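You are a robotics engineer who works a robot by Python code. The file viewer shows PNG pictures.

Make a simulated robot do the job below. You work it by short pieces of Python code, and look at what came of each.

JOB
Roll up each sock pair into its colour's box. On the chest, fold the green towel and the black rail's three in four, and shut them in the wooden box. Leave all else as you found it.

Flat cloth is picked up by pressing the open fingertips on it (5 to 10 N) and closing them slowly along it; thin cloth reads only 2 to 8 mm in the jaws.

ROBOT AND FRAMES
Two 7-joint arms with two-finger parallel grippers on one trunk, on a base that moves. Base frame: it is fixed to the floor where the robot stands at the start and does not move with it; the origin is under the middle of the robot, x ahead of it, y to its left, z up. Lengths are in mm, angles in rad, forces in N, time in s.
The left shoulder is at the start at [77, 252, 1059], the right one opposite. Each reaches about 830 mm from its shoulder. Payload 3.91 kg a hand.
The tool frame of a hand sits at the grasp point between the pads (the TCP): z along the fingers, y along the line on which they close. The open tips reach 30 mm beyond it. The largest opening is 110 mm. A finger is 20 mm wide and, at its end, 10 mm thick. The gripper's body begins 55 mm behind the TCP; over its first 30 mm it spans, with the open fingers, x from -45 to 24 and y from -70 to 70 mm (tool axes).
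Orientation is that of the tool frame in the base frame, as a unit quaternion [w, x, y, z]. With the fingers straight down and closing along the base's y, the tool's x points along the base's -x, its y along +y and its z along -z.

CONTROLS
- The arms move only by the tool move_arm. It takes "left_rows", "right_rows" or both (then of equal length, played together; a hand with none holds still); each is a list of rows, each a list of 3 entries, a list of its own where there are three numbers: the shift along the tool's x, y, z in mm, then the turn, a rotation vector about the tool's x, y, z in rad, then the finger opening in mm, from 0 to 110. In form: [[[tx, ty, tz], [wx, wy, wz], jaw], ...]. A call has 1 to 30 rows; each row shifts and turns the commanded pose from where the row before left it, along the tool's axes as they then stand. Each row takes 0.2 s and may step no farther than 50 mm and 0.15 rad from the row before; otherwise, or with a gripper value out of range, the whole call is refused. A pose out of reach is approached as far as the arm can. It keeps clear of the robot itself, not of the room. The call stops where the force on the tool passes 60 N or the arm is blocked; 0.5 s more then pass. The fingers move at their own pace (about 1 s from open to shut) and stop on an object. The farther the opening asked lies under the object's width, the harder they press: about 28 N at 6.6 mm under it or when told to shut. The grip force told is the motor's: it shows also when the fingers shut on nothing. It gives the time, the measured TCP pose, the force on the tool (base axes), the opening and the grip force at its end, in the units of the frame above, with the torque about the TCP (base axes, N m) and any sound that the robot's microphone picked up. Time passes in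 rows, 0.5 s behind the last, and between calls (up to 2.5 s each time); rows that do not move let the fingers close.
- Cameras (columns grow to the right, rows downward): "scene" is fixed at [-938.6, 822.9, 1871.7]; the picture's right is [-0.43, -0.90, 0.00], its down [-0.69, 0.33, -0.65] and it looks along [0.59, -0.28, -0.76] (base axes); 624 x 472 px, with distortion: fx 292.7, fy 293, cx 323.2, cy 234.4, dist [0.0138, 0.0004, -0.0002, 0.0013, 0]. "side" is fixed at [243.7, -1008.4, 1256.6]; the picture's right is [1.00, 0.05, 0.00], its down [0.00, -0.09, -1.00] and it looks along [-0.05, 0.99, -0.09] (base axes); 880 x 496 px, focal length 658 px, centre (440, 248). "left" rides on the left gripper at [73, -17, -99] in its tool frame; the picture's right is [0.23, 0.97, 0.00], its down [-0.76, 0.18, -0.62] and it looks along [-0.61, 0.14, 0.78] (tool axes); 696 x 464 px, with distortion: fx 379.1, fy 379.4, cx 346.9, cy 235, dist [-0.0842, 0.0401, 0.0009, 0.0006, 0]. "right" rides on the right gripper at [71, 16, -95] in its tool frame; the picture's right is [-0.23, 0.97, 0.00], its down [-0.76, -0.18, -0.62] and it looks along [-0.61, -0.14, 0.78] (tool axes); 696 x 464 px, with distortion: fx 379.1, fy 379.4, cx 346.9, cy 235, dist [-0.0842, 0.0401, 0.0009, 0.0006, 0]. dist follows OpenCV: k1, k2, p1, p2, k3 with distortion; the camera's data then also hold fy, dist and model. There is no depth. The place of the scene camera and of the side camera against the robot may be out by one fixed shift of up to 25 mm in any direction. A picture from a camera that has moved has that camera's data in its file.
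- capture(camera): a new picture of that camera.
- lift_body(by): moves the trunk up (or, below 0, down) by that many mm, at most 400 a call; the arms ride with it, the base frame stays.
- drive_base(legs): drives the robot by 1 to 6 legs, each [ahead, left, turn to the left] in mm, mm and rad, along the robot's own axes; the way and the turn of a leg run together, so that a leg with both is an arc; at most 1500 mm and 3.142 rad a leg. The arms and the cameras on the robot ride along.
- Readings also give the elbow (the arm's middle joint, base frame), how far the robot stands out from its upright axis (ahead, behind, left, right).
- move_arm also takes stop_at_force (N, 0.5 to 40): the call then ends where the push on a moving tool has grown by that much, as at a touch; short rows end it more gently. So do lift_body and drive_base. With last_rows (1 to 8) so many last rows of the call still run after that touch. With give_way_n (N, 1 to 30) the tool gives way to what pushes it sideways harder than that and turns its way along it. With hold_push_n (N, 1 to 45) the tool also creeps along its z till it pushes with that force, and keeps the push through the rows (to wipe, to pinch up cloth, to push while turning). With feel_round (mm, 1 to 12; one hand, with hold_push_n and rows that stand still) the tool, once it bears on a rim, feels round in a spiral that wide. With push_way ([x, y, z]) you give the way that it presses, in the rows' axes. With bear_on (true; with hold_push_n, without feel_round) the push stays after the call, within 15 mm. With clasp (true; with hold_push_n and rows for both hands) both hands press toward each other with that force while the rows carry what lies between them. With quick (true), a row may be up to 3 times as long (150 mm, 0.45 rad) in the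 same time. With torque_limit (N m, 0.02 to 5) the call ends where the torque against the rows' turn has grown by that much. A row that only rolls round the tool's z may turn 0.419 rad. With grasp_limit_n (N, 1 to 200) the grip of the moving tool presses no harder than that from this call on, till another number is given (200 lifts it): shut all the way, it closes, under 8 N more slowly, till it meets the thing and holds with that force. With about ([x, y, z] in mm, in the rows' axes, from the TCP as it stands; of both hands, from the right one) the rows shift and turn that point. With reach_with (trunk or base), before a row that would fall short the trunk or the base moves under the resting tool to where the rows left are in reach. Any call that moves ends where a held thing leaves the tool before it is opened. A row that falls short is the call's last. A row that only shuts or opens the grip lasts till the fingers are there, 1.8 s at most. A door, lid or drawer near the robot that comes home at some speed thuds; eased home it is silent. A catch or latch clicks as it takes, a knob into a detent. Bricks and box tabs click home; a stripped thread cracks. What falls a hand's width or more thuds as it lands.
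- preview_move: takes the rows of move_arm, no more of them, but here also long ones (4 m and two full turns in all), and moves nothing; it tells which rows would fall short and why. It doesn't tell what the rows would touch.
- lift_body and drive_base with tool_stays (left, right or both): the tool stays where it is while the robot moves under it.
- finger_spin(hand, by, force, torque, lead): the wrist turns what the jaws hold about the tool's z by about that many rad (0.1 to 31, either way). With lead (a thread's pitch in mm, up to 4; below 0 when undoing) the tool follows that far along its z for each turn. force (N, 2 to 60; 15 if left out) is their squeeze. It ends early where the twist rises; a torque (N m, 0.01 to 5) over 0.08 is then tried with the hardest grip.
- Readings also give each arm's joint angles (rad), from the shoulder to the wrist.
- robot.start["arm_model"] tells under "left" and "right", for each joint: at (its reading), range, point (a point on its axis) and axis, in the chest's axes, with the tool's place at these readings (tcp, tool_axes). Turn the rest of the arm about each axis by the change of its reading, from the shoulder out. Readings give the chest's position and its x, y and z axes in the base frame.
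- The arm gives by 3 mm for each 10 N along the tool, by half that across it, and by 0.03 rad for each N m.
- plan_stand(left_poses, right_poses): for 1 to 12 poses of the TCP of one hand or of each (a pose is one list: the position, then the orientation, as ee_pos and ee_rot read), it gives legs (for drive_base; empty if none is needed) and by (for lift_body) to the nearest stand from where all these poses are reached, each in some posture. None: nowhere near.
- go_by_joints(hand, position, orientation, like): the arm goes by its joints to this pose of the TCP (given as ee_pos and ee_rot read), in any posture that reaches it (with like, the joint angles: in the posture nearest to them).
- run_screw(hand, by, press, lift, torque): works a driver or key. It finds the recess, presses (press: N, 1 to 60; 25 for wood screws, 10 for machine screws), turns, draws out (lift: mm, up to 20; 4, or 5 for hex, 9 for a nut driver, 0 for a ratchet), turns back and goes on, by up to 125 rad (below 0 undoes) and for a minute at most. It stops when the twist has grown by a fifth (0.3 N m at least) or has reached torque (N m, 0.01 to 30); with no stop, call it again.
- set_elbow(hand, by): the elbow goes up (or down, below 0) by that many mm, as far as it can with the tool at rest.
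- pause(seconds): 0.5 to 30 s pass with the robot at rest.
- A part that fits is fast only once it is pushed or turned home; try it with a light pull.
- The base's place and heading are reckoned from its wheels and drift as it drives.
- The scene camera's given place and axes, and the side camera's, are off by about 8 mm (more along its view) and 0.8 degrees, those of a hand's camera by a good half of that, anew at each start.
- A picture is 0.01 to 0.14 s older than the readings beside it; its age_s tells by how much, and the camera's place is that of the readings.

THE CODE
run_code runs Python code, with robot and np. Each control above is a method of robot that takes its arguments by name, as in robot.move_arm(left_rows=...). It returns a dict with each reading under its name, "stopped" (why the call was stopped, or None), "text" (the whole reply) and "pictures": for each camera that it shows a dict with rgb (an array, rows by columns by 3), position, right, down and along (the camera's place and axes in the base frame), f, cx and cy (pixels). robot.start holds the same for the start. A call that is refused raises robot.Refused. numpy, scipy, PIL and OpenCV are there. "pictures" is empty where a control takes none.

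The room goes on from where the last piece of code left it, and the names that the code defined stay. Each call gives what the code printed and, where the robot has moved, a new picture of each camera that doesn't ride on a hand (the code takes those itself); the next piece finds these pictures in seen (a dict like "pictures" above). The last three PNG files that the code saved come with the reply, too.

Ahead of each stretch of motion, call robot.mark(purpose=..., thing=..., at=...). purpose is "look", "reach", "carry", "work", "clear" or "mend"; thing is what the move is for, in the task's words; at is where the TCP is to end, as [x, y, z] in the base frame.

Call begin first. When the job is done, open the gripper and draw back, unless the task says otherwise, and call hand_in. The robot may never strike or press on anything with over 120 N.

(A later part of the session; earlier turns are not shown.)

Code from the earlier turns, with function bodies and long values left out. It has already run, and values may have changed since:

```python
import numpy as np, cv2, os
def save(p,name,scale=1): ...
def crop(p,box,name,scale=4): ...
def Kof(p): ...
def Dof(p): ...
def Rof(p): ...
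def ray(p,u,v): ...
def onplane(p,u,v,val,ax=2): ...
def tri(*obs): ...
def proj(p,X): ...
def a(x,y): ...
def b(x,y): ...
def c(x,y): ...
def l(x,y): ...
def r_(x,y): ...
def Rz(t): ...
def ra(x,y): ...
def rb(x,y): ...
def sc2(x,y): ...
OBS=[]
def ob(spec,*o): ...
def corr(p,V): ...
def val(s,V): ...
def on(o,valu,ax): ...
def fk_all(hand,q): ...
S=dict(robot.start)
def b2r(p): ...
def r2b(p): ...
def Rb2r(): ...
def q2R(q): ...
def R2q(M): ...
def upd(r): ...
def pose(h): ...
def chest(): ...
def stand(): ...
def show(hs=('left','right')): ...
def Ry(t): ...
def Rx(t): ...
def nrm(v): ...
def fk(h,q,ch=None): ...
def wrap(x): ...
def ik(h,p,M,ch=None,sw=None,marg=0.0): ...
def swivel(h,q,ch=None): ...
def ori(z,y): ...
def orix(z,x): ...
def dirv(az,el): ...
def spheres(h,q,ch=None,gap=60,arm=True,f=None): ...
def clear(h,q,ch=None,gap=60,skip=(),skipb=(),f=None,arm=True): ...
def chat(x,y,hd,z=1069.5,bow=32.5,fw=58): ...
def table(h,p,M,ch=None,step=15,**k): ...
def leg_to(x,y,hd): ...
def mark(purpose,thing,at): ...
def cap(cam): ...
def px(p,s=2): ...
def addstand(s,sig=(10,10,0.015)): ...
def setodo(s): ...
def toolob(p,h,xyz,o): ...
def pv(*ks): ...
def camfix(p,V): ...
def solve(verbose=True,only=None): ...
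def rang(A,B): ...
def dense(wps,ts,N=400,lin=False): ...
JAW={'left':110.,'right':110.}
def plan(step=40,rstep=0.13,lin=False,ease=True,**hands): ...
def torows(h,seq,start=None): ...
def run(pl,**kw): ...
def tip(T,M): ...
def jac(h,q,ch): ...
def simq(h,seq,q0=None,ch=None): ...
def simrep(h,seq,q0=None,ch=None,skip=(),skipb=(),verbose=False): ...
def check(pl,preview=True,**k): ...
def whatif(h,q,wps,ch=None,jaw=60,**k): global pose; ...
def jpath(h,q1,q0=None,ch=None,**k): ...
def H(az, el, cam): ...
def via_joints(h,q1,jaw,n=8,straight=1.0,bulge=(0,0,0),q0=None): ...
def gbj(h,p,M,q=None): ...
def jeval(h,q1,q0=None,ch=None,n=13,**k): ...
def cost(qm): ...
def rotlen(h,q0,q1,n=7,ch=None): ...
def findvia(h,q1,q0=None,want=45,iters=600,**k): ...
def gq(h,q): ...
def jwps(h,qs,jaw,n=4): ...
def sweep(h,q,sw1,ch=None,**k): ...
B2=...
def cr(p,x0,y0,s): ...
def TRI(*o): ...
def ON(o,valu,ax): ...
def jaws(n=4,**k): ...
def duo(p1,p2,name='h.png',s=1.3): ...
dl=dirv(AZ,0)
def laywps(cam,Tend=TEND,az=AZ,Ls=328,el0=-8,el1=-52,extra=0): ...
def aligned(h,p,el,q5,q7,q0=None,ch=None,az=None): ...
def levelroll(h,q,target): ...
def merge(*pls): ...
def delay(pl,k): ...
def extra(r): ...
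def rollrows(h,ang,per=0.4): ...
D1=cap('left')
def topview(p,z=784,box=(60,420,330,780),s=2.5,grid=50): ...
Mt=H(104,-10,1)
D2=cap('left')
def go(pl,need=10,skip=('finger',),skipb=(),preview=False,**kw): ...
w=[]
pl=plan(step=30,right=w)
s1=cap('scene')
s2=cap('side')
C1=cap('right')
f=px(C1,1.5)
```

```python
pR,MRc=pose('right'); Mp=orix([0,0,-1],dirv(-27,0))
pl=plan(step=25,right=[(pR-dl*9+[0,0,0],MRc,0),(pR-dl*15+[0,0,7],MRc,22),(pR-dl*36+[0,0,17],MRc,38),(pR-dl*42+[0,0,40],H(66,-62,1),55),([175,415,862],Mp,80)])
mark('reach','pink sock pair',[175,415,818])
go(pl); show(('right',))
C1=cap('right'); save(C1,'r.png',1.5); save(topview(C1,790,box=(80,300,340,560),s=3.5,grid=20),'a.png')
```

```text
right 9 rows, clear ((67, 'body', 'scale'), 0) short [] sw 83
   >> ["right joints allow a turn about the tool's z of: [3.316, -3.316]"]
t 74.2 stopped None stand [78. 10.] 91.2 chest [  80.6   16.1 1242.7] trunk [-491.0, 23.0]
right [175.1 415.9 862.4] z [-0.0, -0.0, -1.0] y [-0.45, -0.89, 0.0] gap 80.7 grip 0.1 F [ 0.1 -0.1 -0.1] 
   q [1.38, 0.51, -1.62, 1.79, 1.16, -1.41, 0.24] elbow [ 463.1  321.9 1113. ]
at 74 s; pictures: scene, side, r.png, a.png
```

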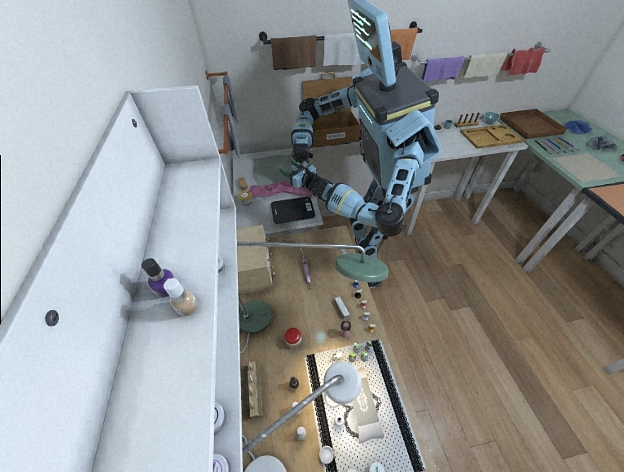

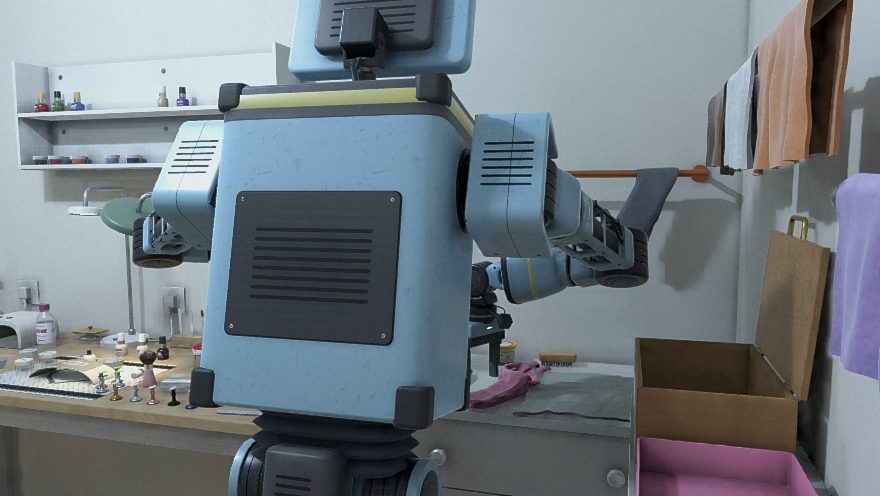

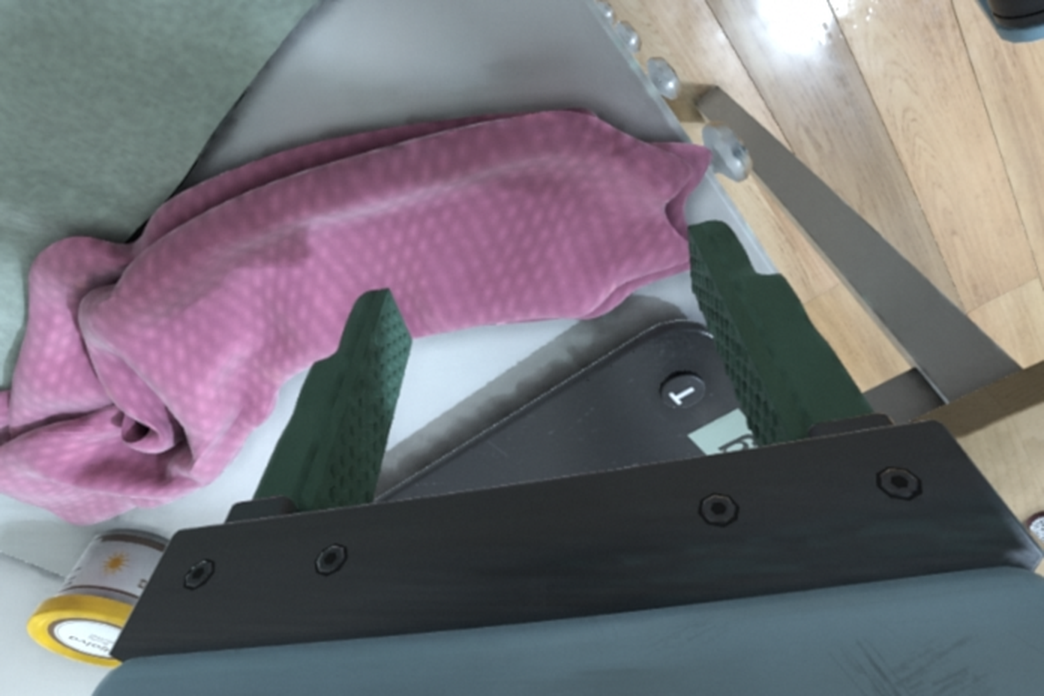

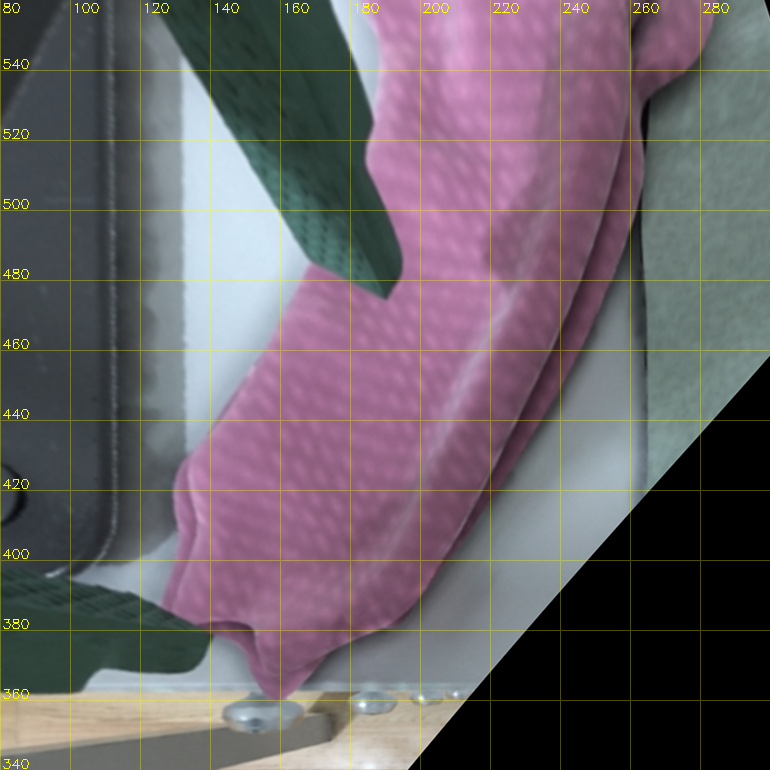

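```python
def touch(h,d,F=5,n=None,jaw=None):
    """straight move d (room mm) that ends at a touch"""
    p,M=pose(h); d=np.array(d,float); n=n or max(2,int(np.ceil(np.linalg.norm(d)/4))); j=JAW[h] if jaw is None else jaw
    r=extra(upd(robot.move_arm(**{h+'_rows':[[[float(v) for v in M.T@d/n],[0,0,0],float(j)]]*n},stop_at_force=F))); JAW[h]=j; return r
Mp=orix([0,0,-1],dirv(-28,0))
go(plan(step=20,right=[([180,422,836],Mp,76)]))
r=touch('right',[0,0,-26],F=4); show(('right',))
C1=cap('right'); save(C1,'r.png',1.5)
```

```text
right 2 rows, clear ((75, 'upper', 'wbL'), 1) short [] sw 84
   >> ["right joints allow a turn about the tool's z of: [3.665, -3.316]"]
   >> ["right joints allow a turn about the tool's z of: [3.665, -3.316]", "stopped in row 7 (right hand): the force on the tool changed by as much as was asked; the commanded pose now lies on the row's line, as far along as the tool got"]
t 77.0 stopped stopped in row 7 (right hand): the force on the tool changed by as much as was asked; the commanded pose now lies on the row's line, as far along as the tool got stand [78. 11.] 91.2 chest [  80.5   16.  1242.6] trunk [-491.0, 23.0]
right [180.  421.7 817.6] z [0.0, 0.0, -1.0] y [-0.47, -0.88, -0.0] gap 76.0 grip 0.0 F [0.5 0.1 2.7] 
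   q [1.31, 0.49, -1.64, 1.69, 1.09, -1.34, 0.21] elbow [ 456.7  314.7 1091.8]
at 77 s; pictures: scene, side, r.png
```

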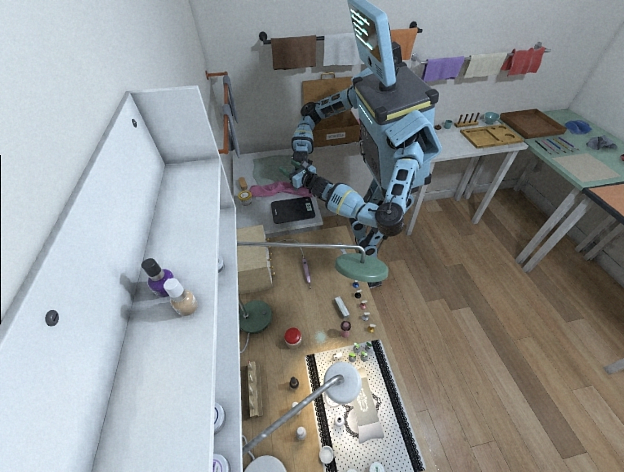

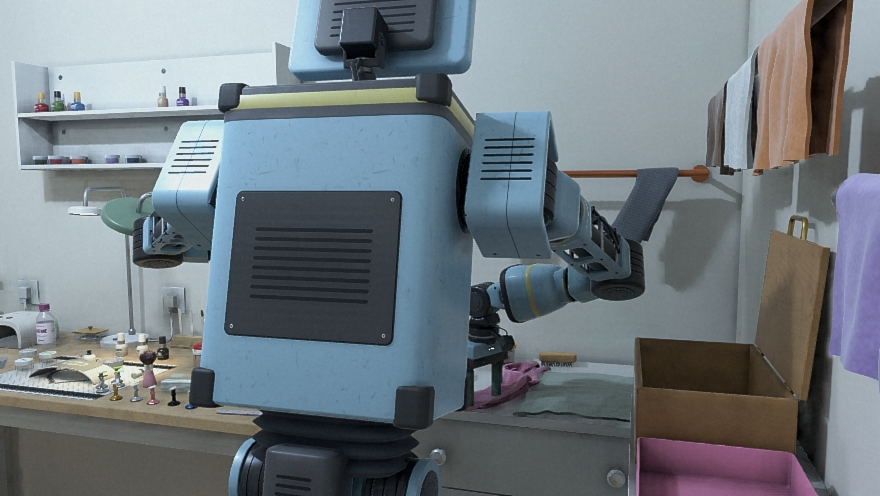

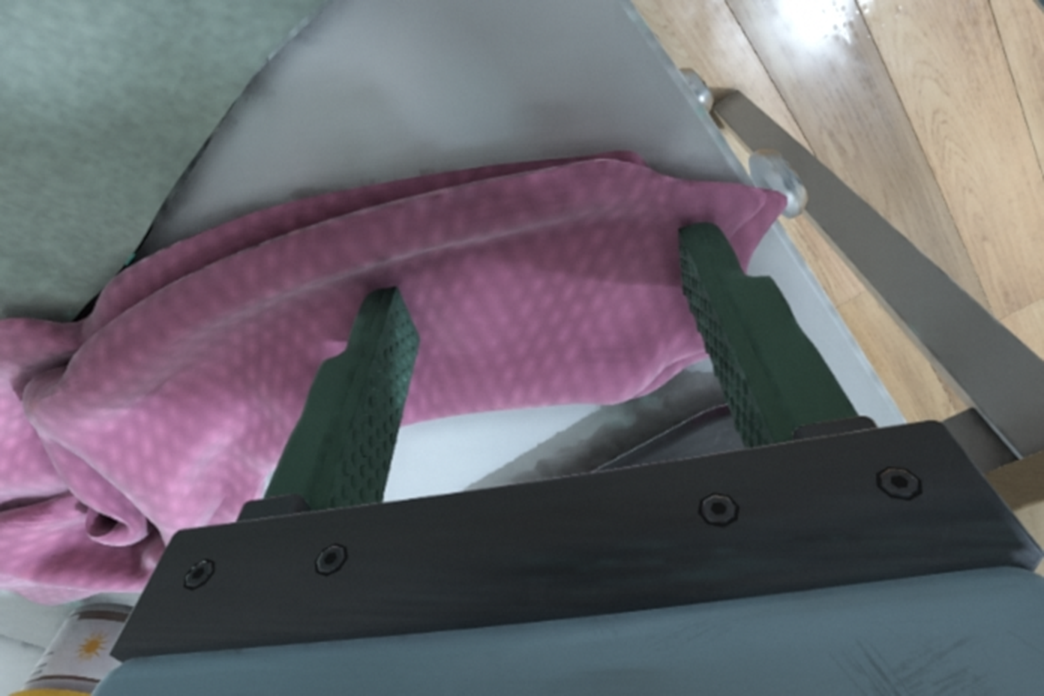

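```python
def pinch(hs,F=7,n=7,pre=1,shift=None):
    rows={}
    for h in hs:
        M=pose(h)[1]; d=np.zeros(3) if shift is None else M.T@np.array(shift[h],float)/n
        rows[h+'_rows']=[[[0,0,0],[0,0,0],float(JAW[h])]]*pre+[[[float(v) for v in d],[0,0,0],float(JAW[h]*(1-(i+1)/n))] for i in range(n)]
    r=extra(upd(robot.move_arm(**rows,hold_push_n=F)))
    for h in hs: JAW[h]=0.
    return r
mark('reach','pink sock pair',[180,422,817])
r=pinch(['right'],shift={'right':dirv(62,0)*6}); show(('right',))
C1=cap('right'); save(C1,'r.png',1.5)
```

```text
>> ["right joints allow a turn about the tool's z of: [3.665, -3.316]"]
t 80.6 stopped None stand [78. 10.] 91.2 chest [  80.3   15.6 1242.6] trunk [-491.0, 23.0]
right [182.6 427.6 817. ] z [0.0, 0.0, -1.0] y [-0.47, -0.88, 0.0] gap 7.4 grip 18.4 F [-0.6 -1.5  6.2] 
   q [1.31, 0.49, -1.64, 1.67, 1.1, -1.33, 0.18] elbow [ 456.7  314.7 1091.8]
at 81 s; pictures: scene, side, r.png
```

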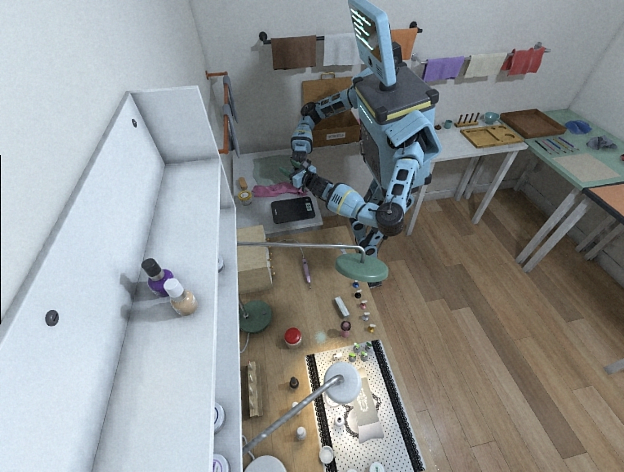

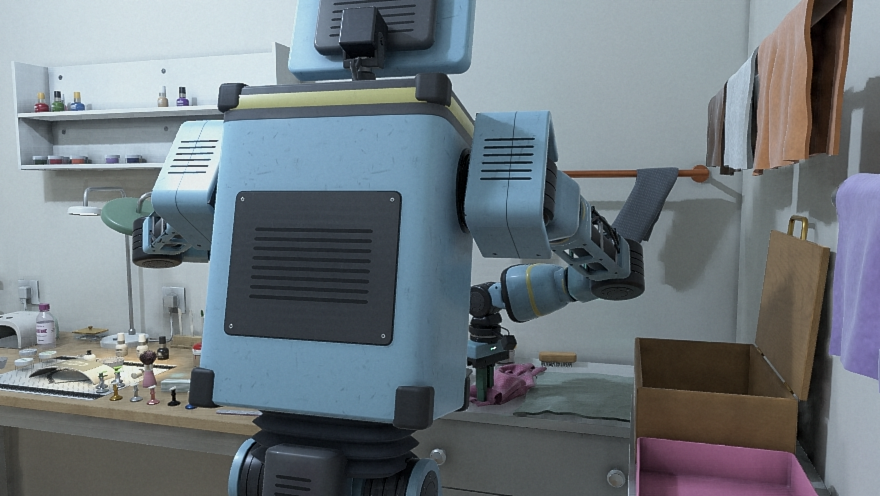

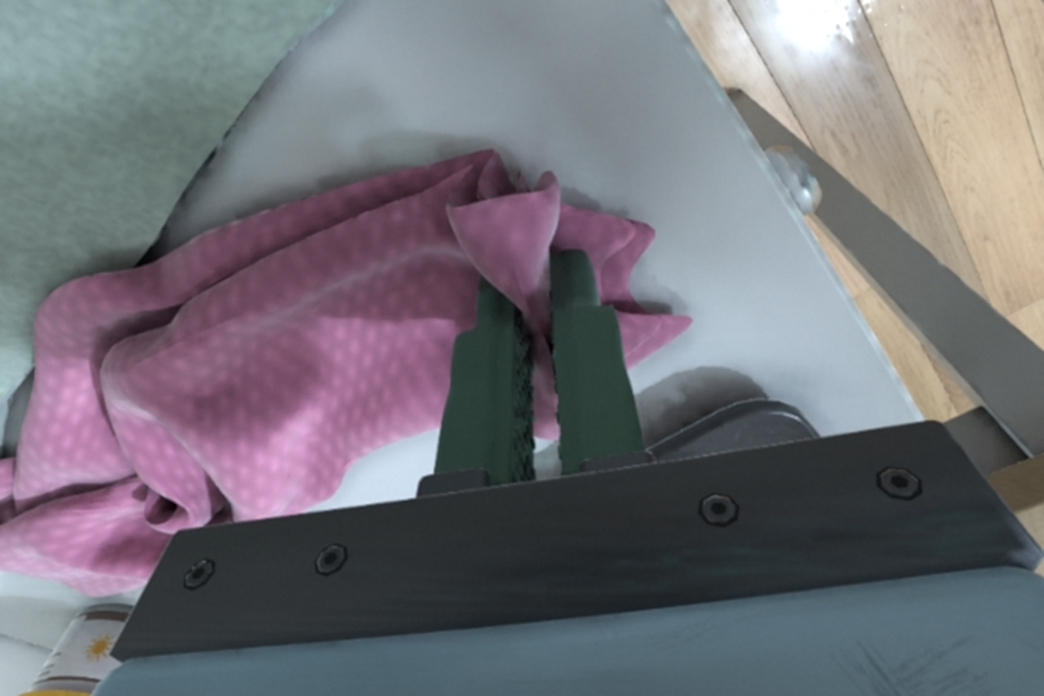

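```python
mark('carry','pink sock pair',[165,390,1150])
pR,MRc=pose('right')
go(plan(step=25,right=[(pR+dirv(62,0)*10+[0,0,60],MRc)])); show(('right',))
C1=cap('right'); save(C1,'r.png',1.5); s2=cap('side'); crop(s2,(460,300,620,440),'b.png',5)
```

```text
right 4 rows, clear ((71, 'upper', 'wbL'), 0) short [] sw 83
   >> ["right joints allow a turn about the tool's z of: [3.316, -3.316]"]
t 82.0 stopped None stand [78. 10.] 91.2 chest [  80.5   16.1 1242.8] trunk [-491.0, 23.0]
right [187.7 435.9 874.7] z [0.0, -0.0, -1.0] y [-0.47, -0.88, -0.0] gap 7.4 grip 17.9 F [ 0.3  0.1 -0.4] 
   q [1.39, 0.53, -1.57, 1.76, 1.18, -1.44, 0.19] elbow [ 468.5  321.3 1118. ]
at 83 s; pictures: scene, side, r.png, b.png
```

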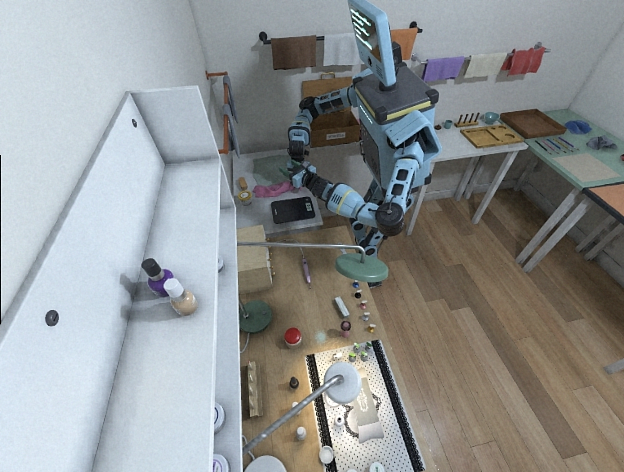

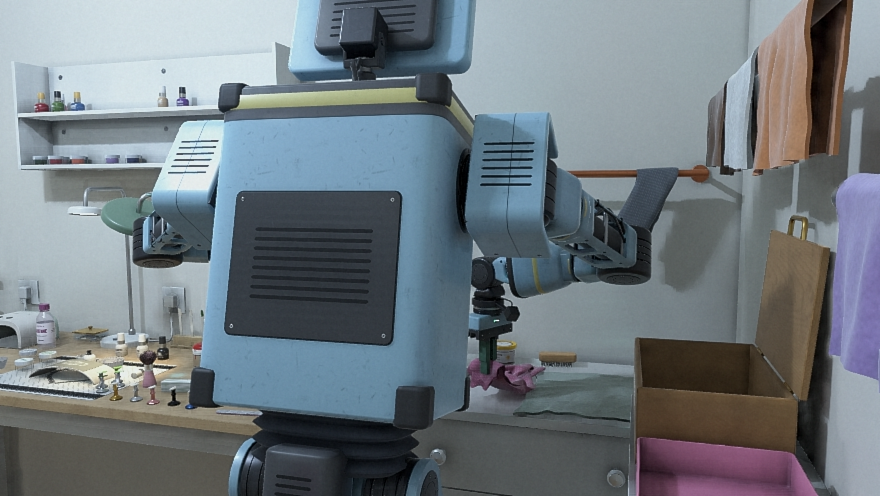

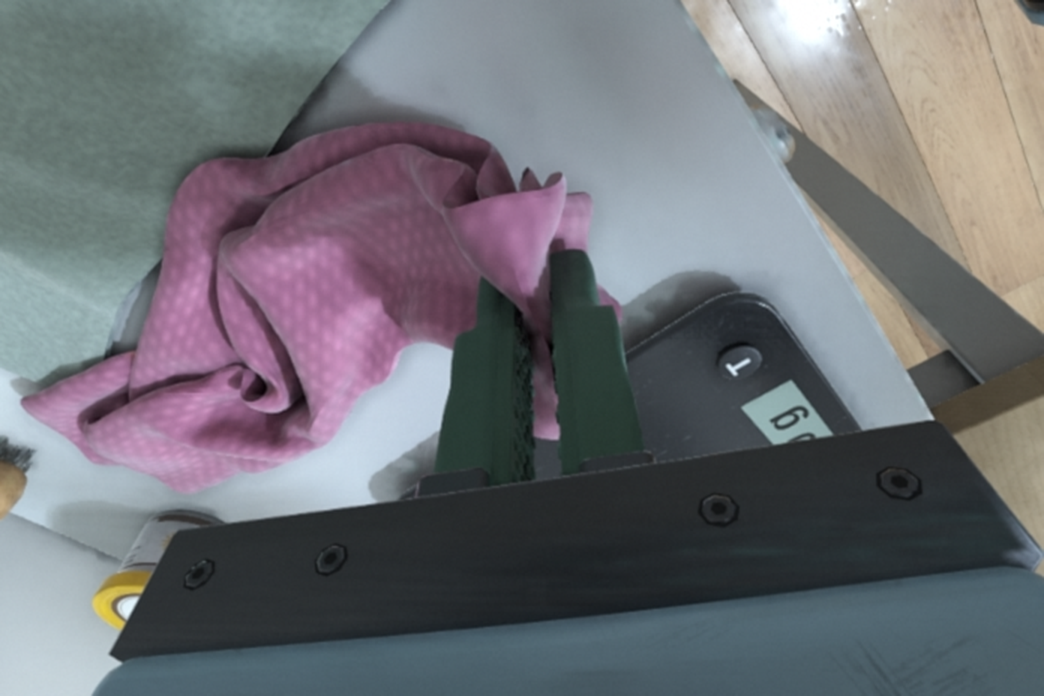

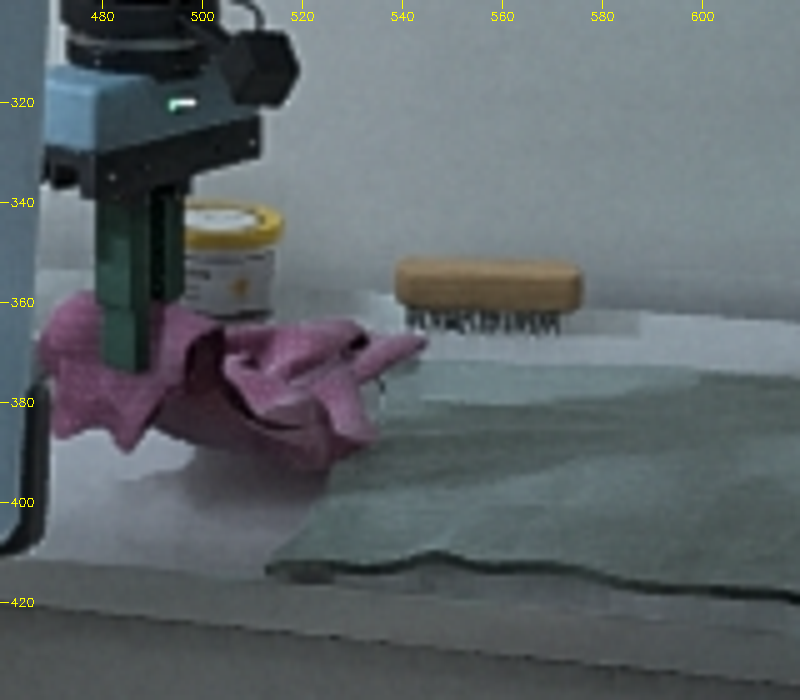

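```python
def alignedpose(p,el=0,q57=None):
    qc=np.array(S['left_joint angles']); q=aligned('left',np.array(p,float),el,qc[4],qc[6],q0=qc); f=fk('left',q)
    return f['p'],orix(f['M'][:,2],[0,0,1])
pg,Mg=alignedpose([160,405,1100]); azg=np.degrees(np.arctan2(Mg[1,2],Mg[0,2])); print(azg)
pp,Mpp=alignedpose([30,392,1100]); pm,Mpm=alignedpose([-5,450,1110])
Mh=orix([0,0,-1],dirv(azg,0))
pl=plan(step=30,right=[([192,445,1000],orix([0,0,-1],dirv(-12,0))),([165,406,1150],Mh)],left=[(pm,Mpm,70),(pp,Mpp,80)])
go(pl); show()
D1=cap('left'); C1=cap('right'); duo(D1,C1); s1=cap('scene'); crop(s1,(250,100,350,220),'a.png',7);  s2=cap('side'); crop(s2,(440,220,620,440),'b.png',4)
```

```text
9.172894433633703
right 11 rows, clear ((79, 'upper', 'btow'), 7) short [] sw 81
left 11 rows, clear ((75, 'upper', 'lamp'), 0) short [] sw 80
   >> ["left joints allow a turn about the tool's z of: [6.283, -1.571]", "right joints allow a turn about the tool's z of: [3.316, -2.618]"]
t 85.2 stopped None stand [78. 10.] 91.2 chest [  80.6   16.9 1242. ] trunk [-491.0, 23.0]
left [  30.1  391.2 1099.8] z [0.94, 0.33, 0.0] y [0.33, -0.94, -0.0] gap 78.8 grip 0.0 F [ 0.2  0.  -0.3] 
   q [1.15, 0.96, -1.33, 2.26, 2.02, 0.0, 2.22] elbow [-430.4  201.6 1113.1]
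right [ 164.5  406.3 1149.2] z [0.0, 0.0, -1.0] y [0.16, -0.99, -0.0] gap 7.4 grip 18.3 F [ 0.1  0.2 -0.3] 
   q [1.9, 0.5, -1.38, 1.93, 1.74, -1.77, -0.25] elbow [ 460.3  348.  1275. ]
at 87 s; pictures: scene, side, h.png, a.png, b.png
```

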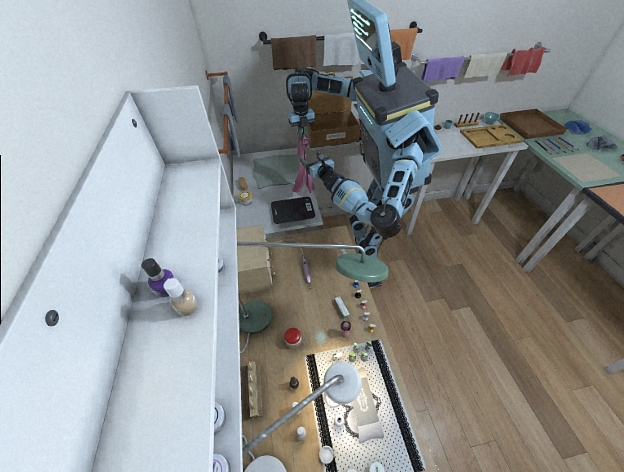

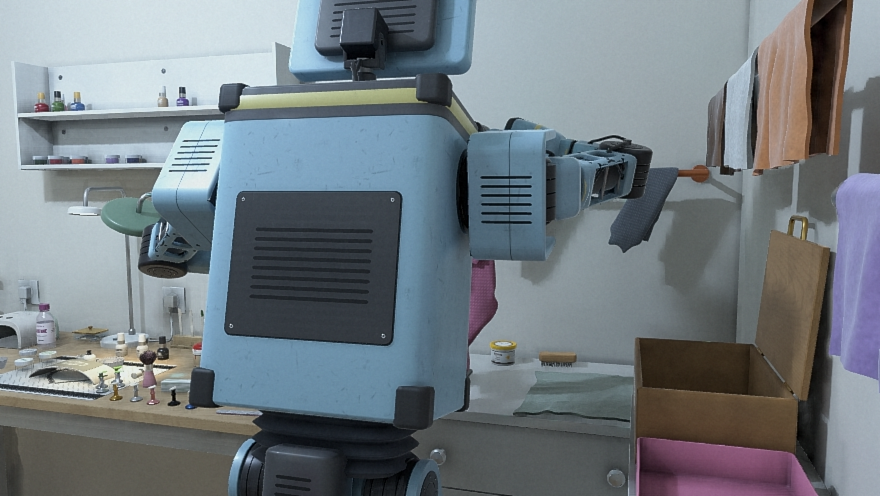

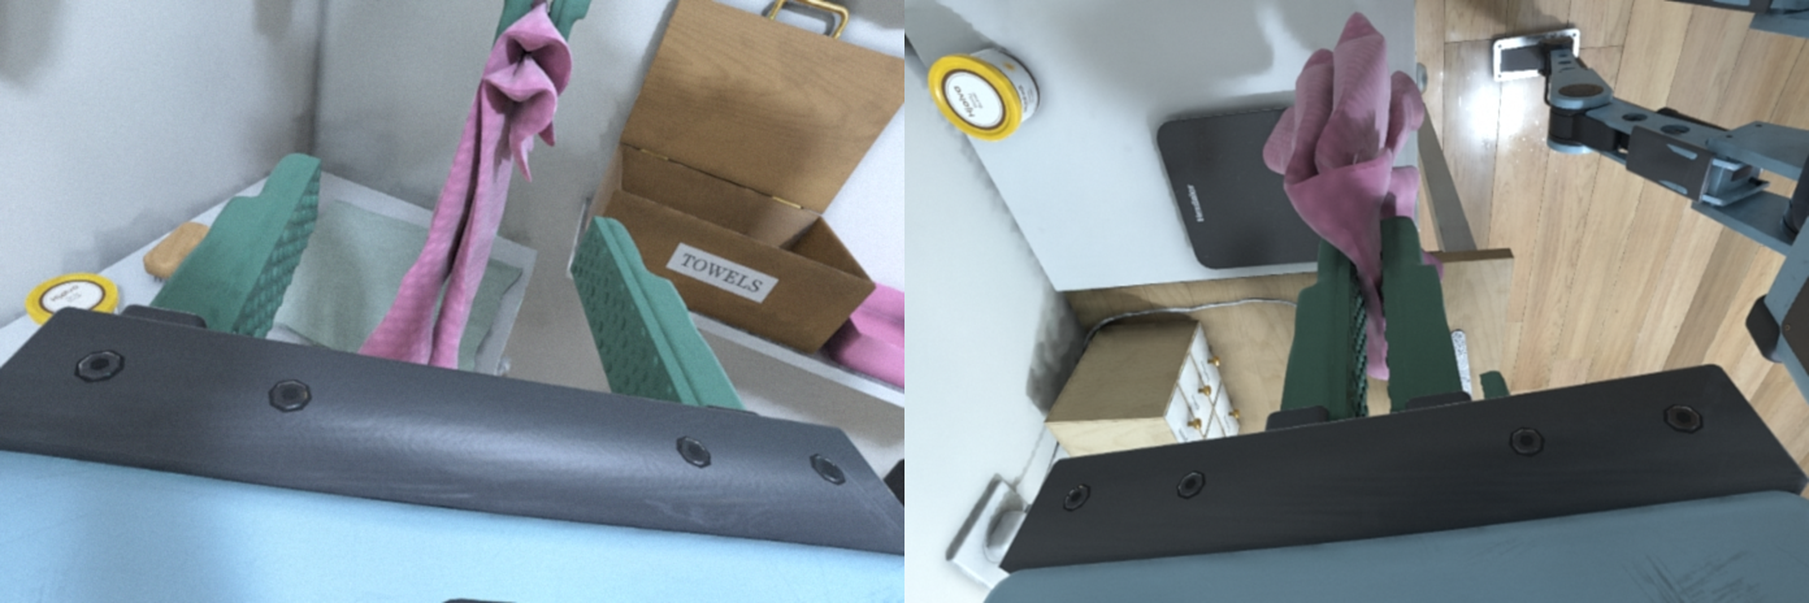

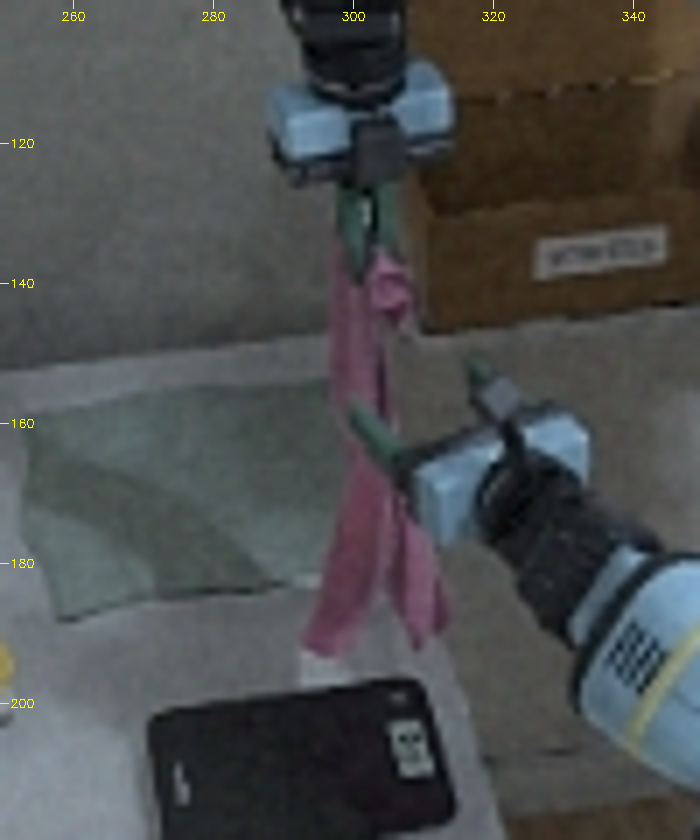

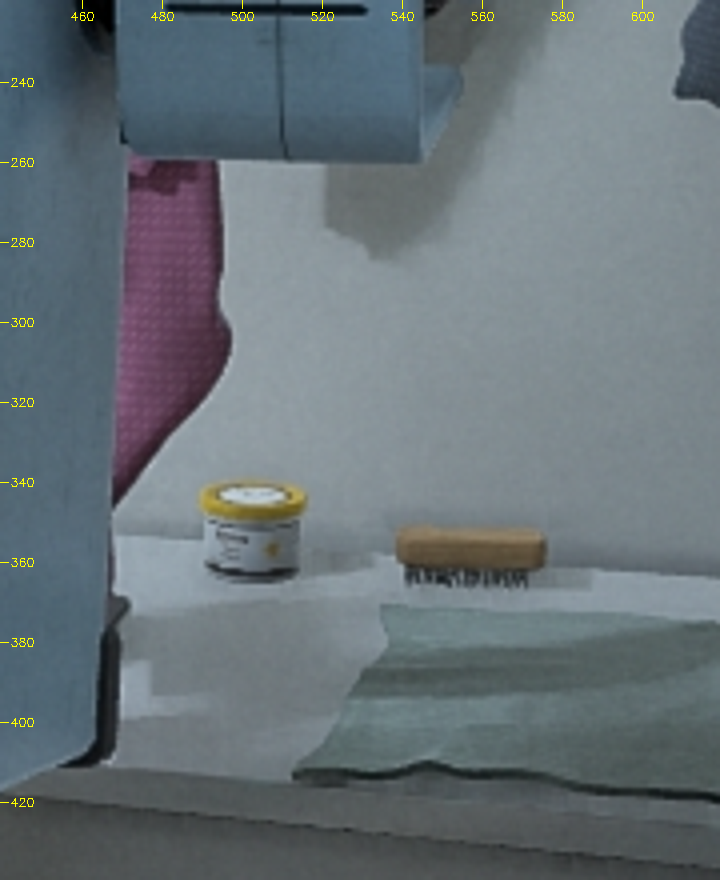

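```python
print('right edge',ON((s2,493,265),412,1),'heel',ON((s2,497,305),412,1), 'cuffs',TRI((s1,295,193),(s2,466,395)) if False else ON((s1,295,193),820,2),ON((s1,310,191),820,2))
pg,Mg=alignedpose([141,403,1097]); pm,Mpm=alignedpose([85,396,1098]); print(Mg[:,2])
pl=plan(step=25,left=[(pm,Mpm,80),(pg,Mg,70)])
print(robot.preview_move(left_rows=torows('left',pl['left']))['text'])
mark('reach','pink sock pair',pg)
go(pl); show()
D1=cap('left'); C1=cap('right'); duo(D1,C1)
```

```text
right edge [ 202.4  412.  1082.1] heel [211.3 412.  998.8] cuffs [130.4 475.1 820. ] [129.1 392.2 820. ]
[ 1.   0.2 -0. ]
every row is in reach
left 6 rows, clear ((82, 'upper', 'lamp'), 0) short [] sw 78
   >> ["left joints allow a turn about the tool's z of: [6.283, -1.571]"]
t 89.1 stopped None stand [78. 10.] 91.2 chest [  80.4   16.8 1242.1] trunk [-491.0, 23.0]
left [ 140.8  403.3 1097.1] z [0.98, 0.18, 0.01] y [0.18, -0.98, -0.0] gap 68.6 grip 0.1 F [ 0.1 -0.3 -0.4] 
   q [1.32, 0.61, -1.48, 2.04, 2.04, 0.0, 2.24] elbow [-343.1  286.4 1107. ]
right [ 164.3  406.1 1149.3] z [0.0, 0.0, -1.0] y [0.16, -0.99, -0.0] gap 7.4 grip 18.3 F [ 0.2 -0.1 -0.4] 
   q [1.9, 0.5, -1.38, 1.93, 1.74, -1.77, -0.25] elbow [ 460.5  347.9 1274. ]
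at 89 s; pictures: scene, side, h.png
```

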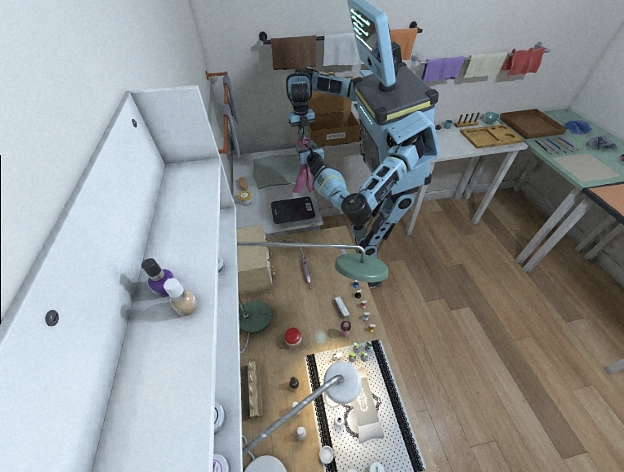

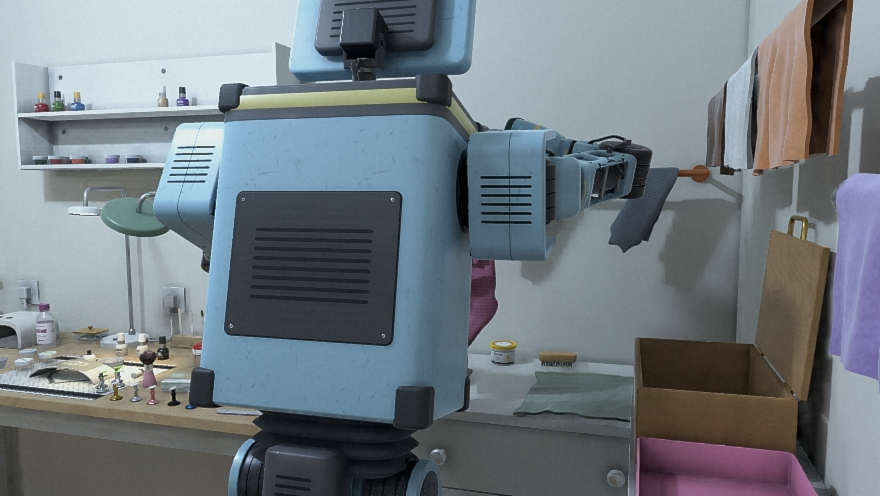

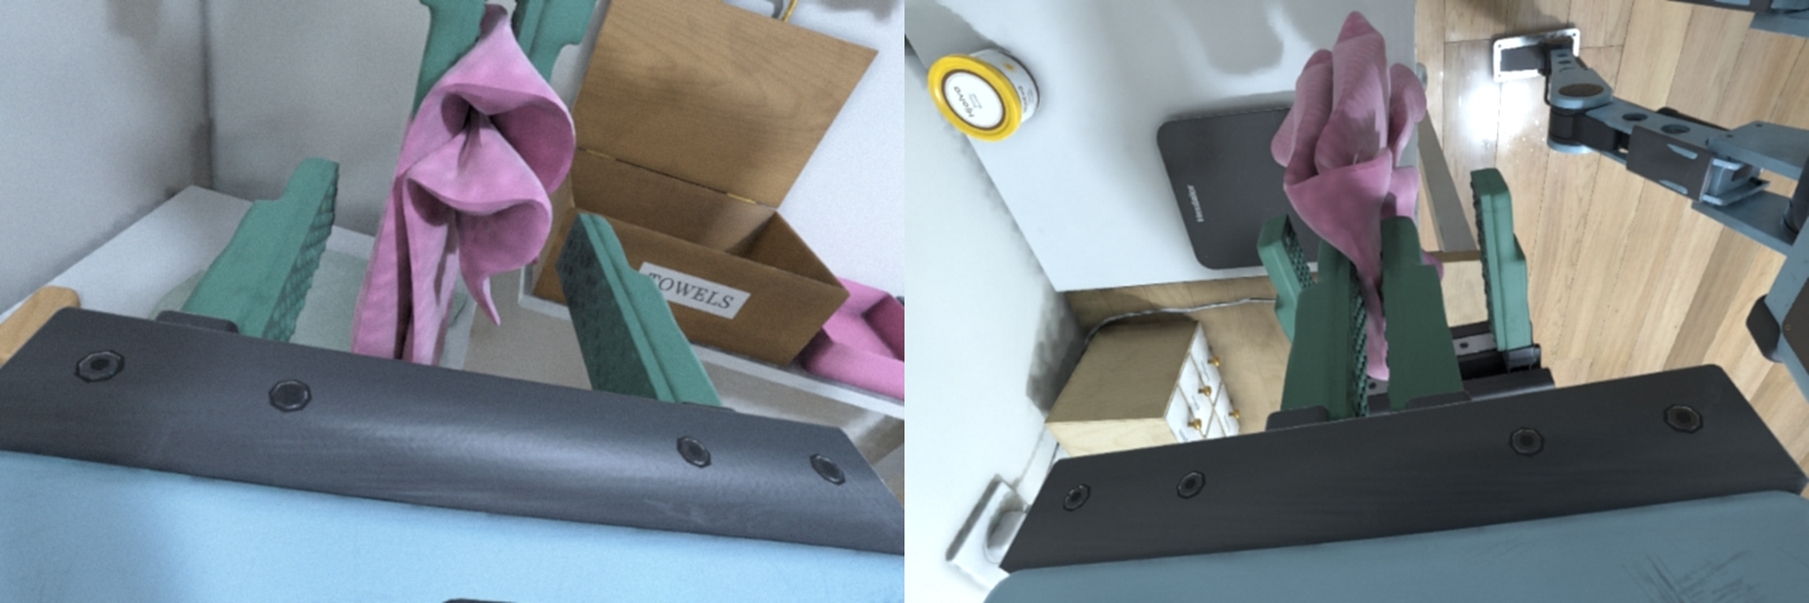

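```python
r=jaws(n=1,left=0); show(('left',))
if S['left_finger_gap']>3:
    pR,MRc=pose('right')
    pl=plan(step=25,right=[(pR+[0,0,4],MRc,30),(pR+[8,0,35],MRc,70),([235,418,1195],MRc,110)])
    mark('clear','pink sock pair',[235,418,1195])
    go(pl); show()
D1=cap('left'); C1=cap('right'); duo(D1,C1)
```

```text
t 89.8 stopped None stand [78. 10.] 91.2 chest [  80.5   16.8 1242.1] trunk [-491.0, 23.0]
left [ 140.7  403.7 1097.2] z [0.98, 0.18, 0.01] y [0.18, -0.98, -0.0] gap 6.2 grip 27.9 F [-0.3  1.2 -0.5] 
   q [1.32, 0.61, -1.48, 2.04, 2.04, 0.0, 2.24] elbow [-343.1  286.4 1107. ]
right 7 rows, clear ((37, 'upper', 'btow'), 6) short [] sw 83
   >> ["right joints allow a turn about the tool's z of: [3.491, -2.618]"]
t 91.8 stopped None stand [78. 11.] 91.2 chest [  80.3   16.5 1242.8] trunk [-491.0, 23.0]
left [ 140.5  403.2 1097. ] z [0.98, 0.18, 0.01] y [0.18, -0.98, -0.0] gap 6.2 grip 28.2 F [ 0.1 -0.2 -0.4] 
   q [1.31, 0.61, -1.48, 2.04, 2.04, -0.0, 2.24] elbow [-343.1  285.3 1106.1]
right [ 234.3  418.5 1194.5] z [0.0, 0.0, -1.0] y [0.15, -0.99, -0.0] gap 110.0 grip 0.1 F [ 0.  -0.2 -0.1] 
   q [2.03, 0.69, -1.41, 1.92, 1.86, -1.8, -0.42] elbow [ 513.6  312.1 1307.9]
at 92 s; pictures: scene, side, h.png
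```

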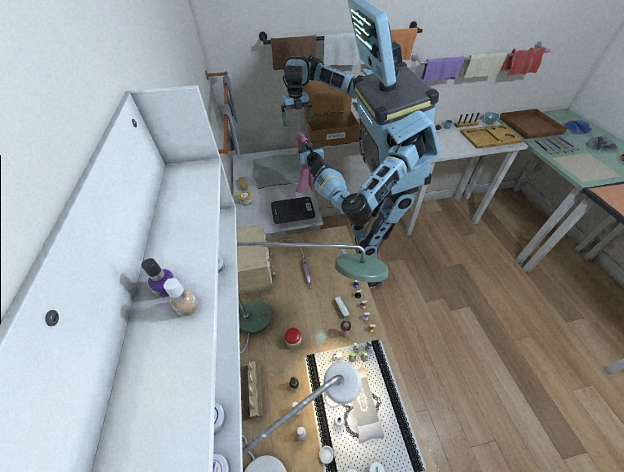

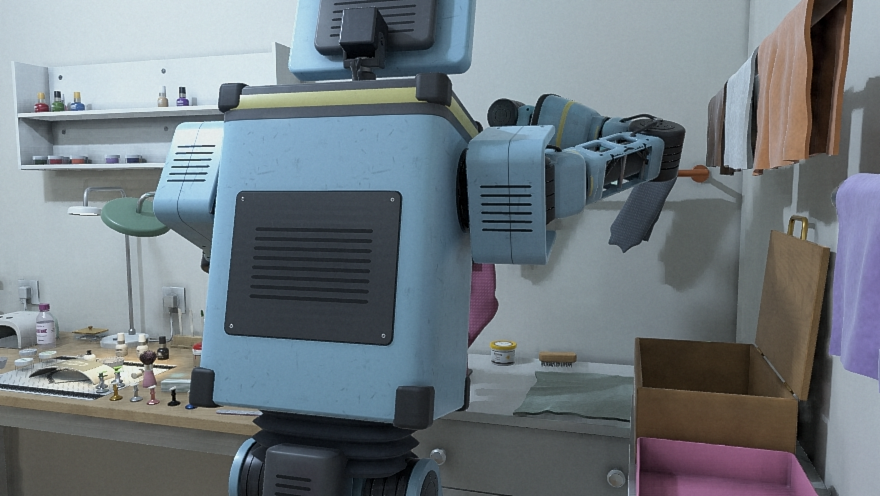

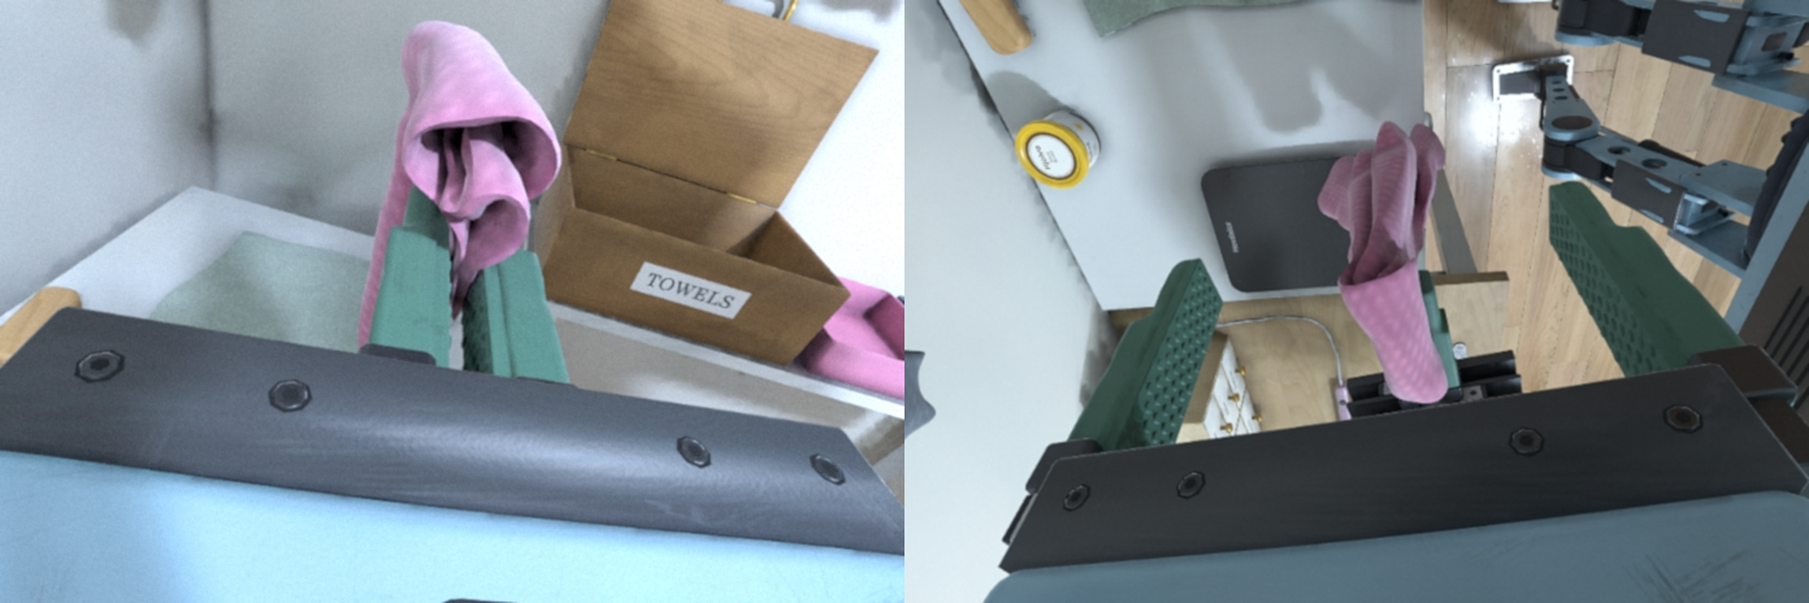

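```python
mark('work','pink sock pair',pose('left')[0])
extra(upd(robot.move_arm(left_rows=rollrows('left',5.0,0.3)))); show(('left',))
D1=cap('left'); C1=cap('right'); duo(D1,C1); s1=cap('scene'); crop(s1,(270,110,340,200),'a.png',8)
```

```text
>> ["left joints allow a turn about the tool's z of: [5.061, -6.283]"]
t 96.5 stopped None stand [78. 10.] 91.2 chest [  80.4   16.4 1242.9] trunk [-491.0, 23.0]
left [ 141.3  403.2 1097.1] z [0.98, 0.18, -0.0] y [0.05, -0.27, 0.96] gap 6.2 grip 28.2 F [ 0.4 -0.4 -0.3] 
   q [1.33, 0.61, -1.49, 2.03, -0.5, 0.0, -0.21] elbow [-342.5  287.7 1109.9]
at 98 s; pictures: scene, side, h.png, a.png
```

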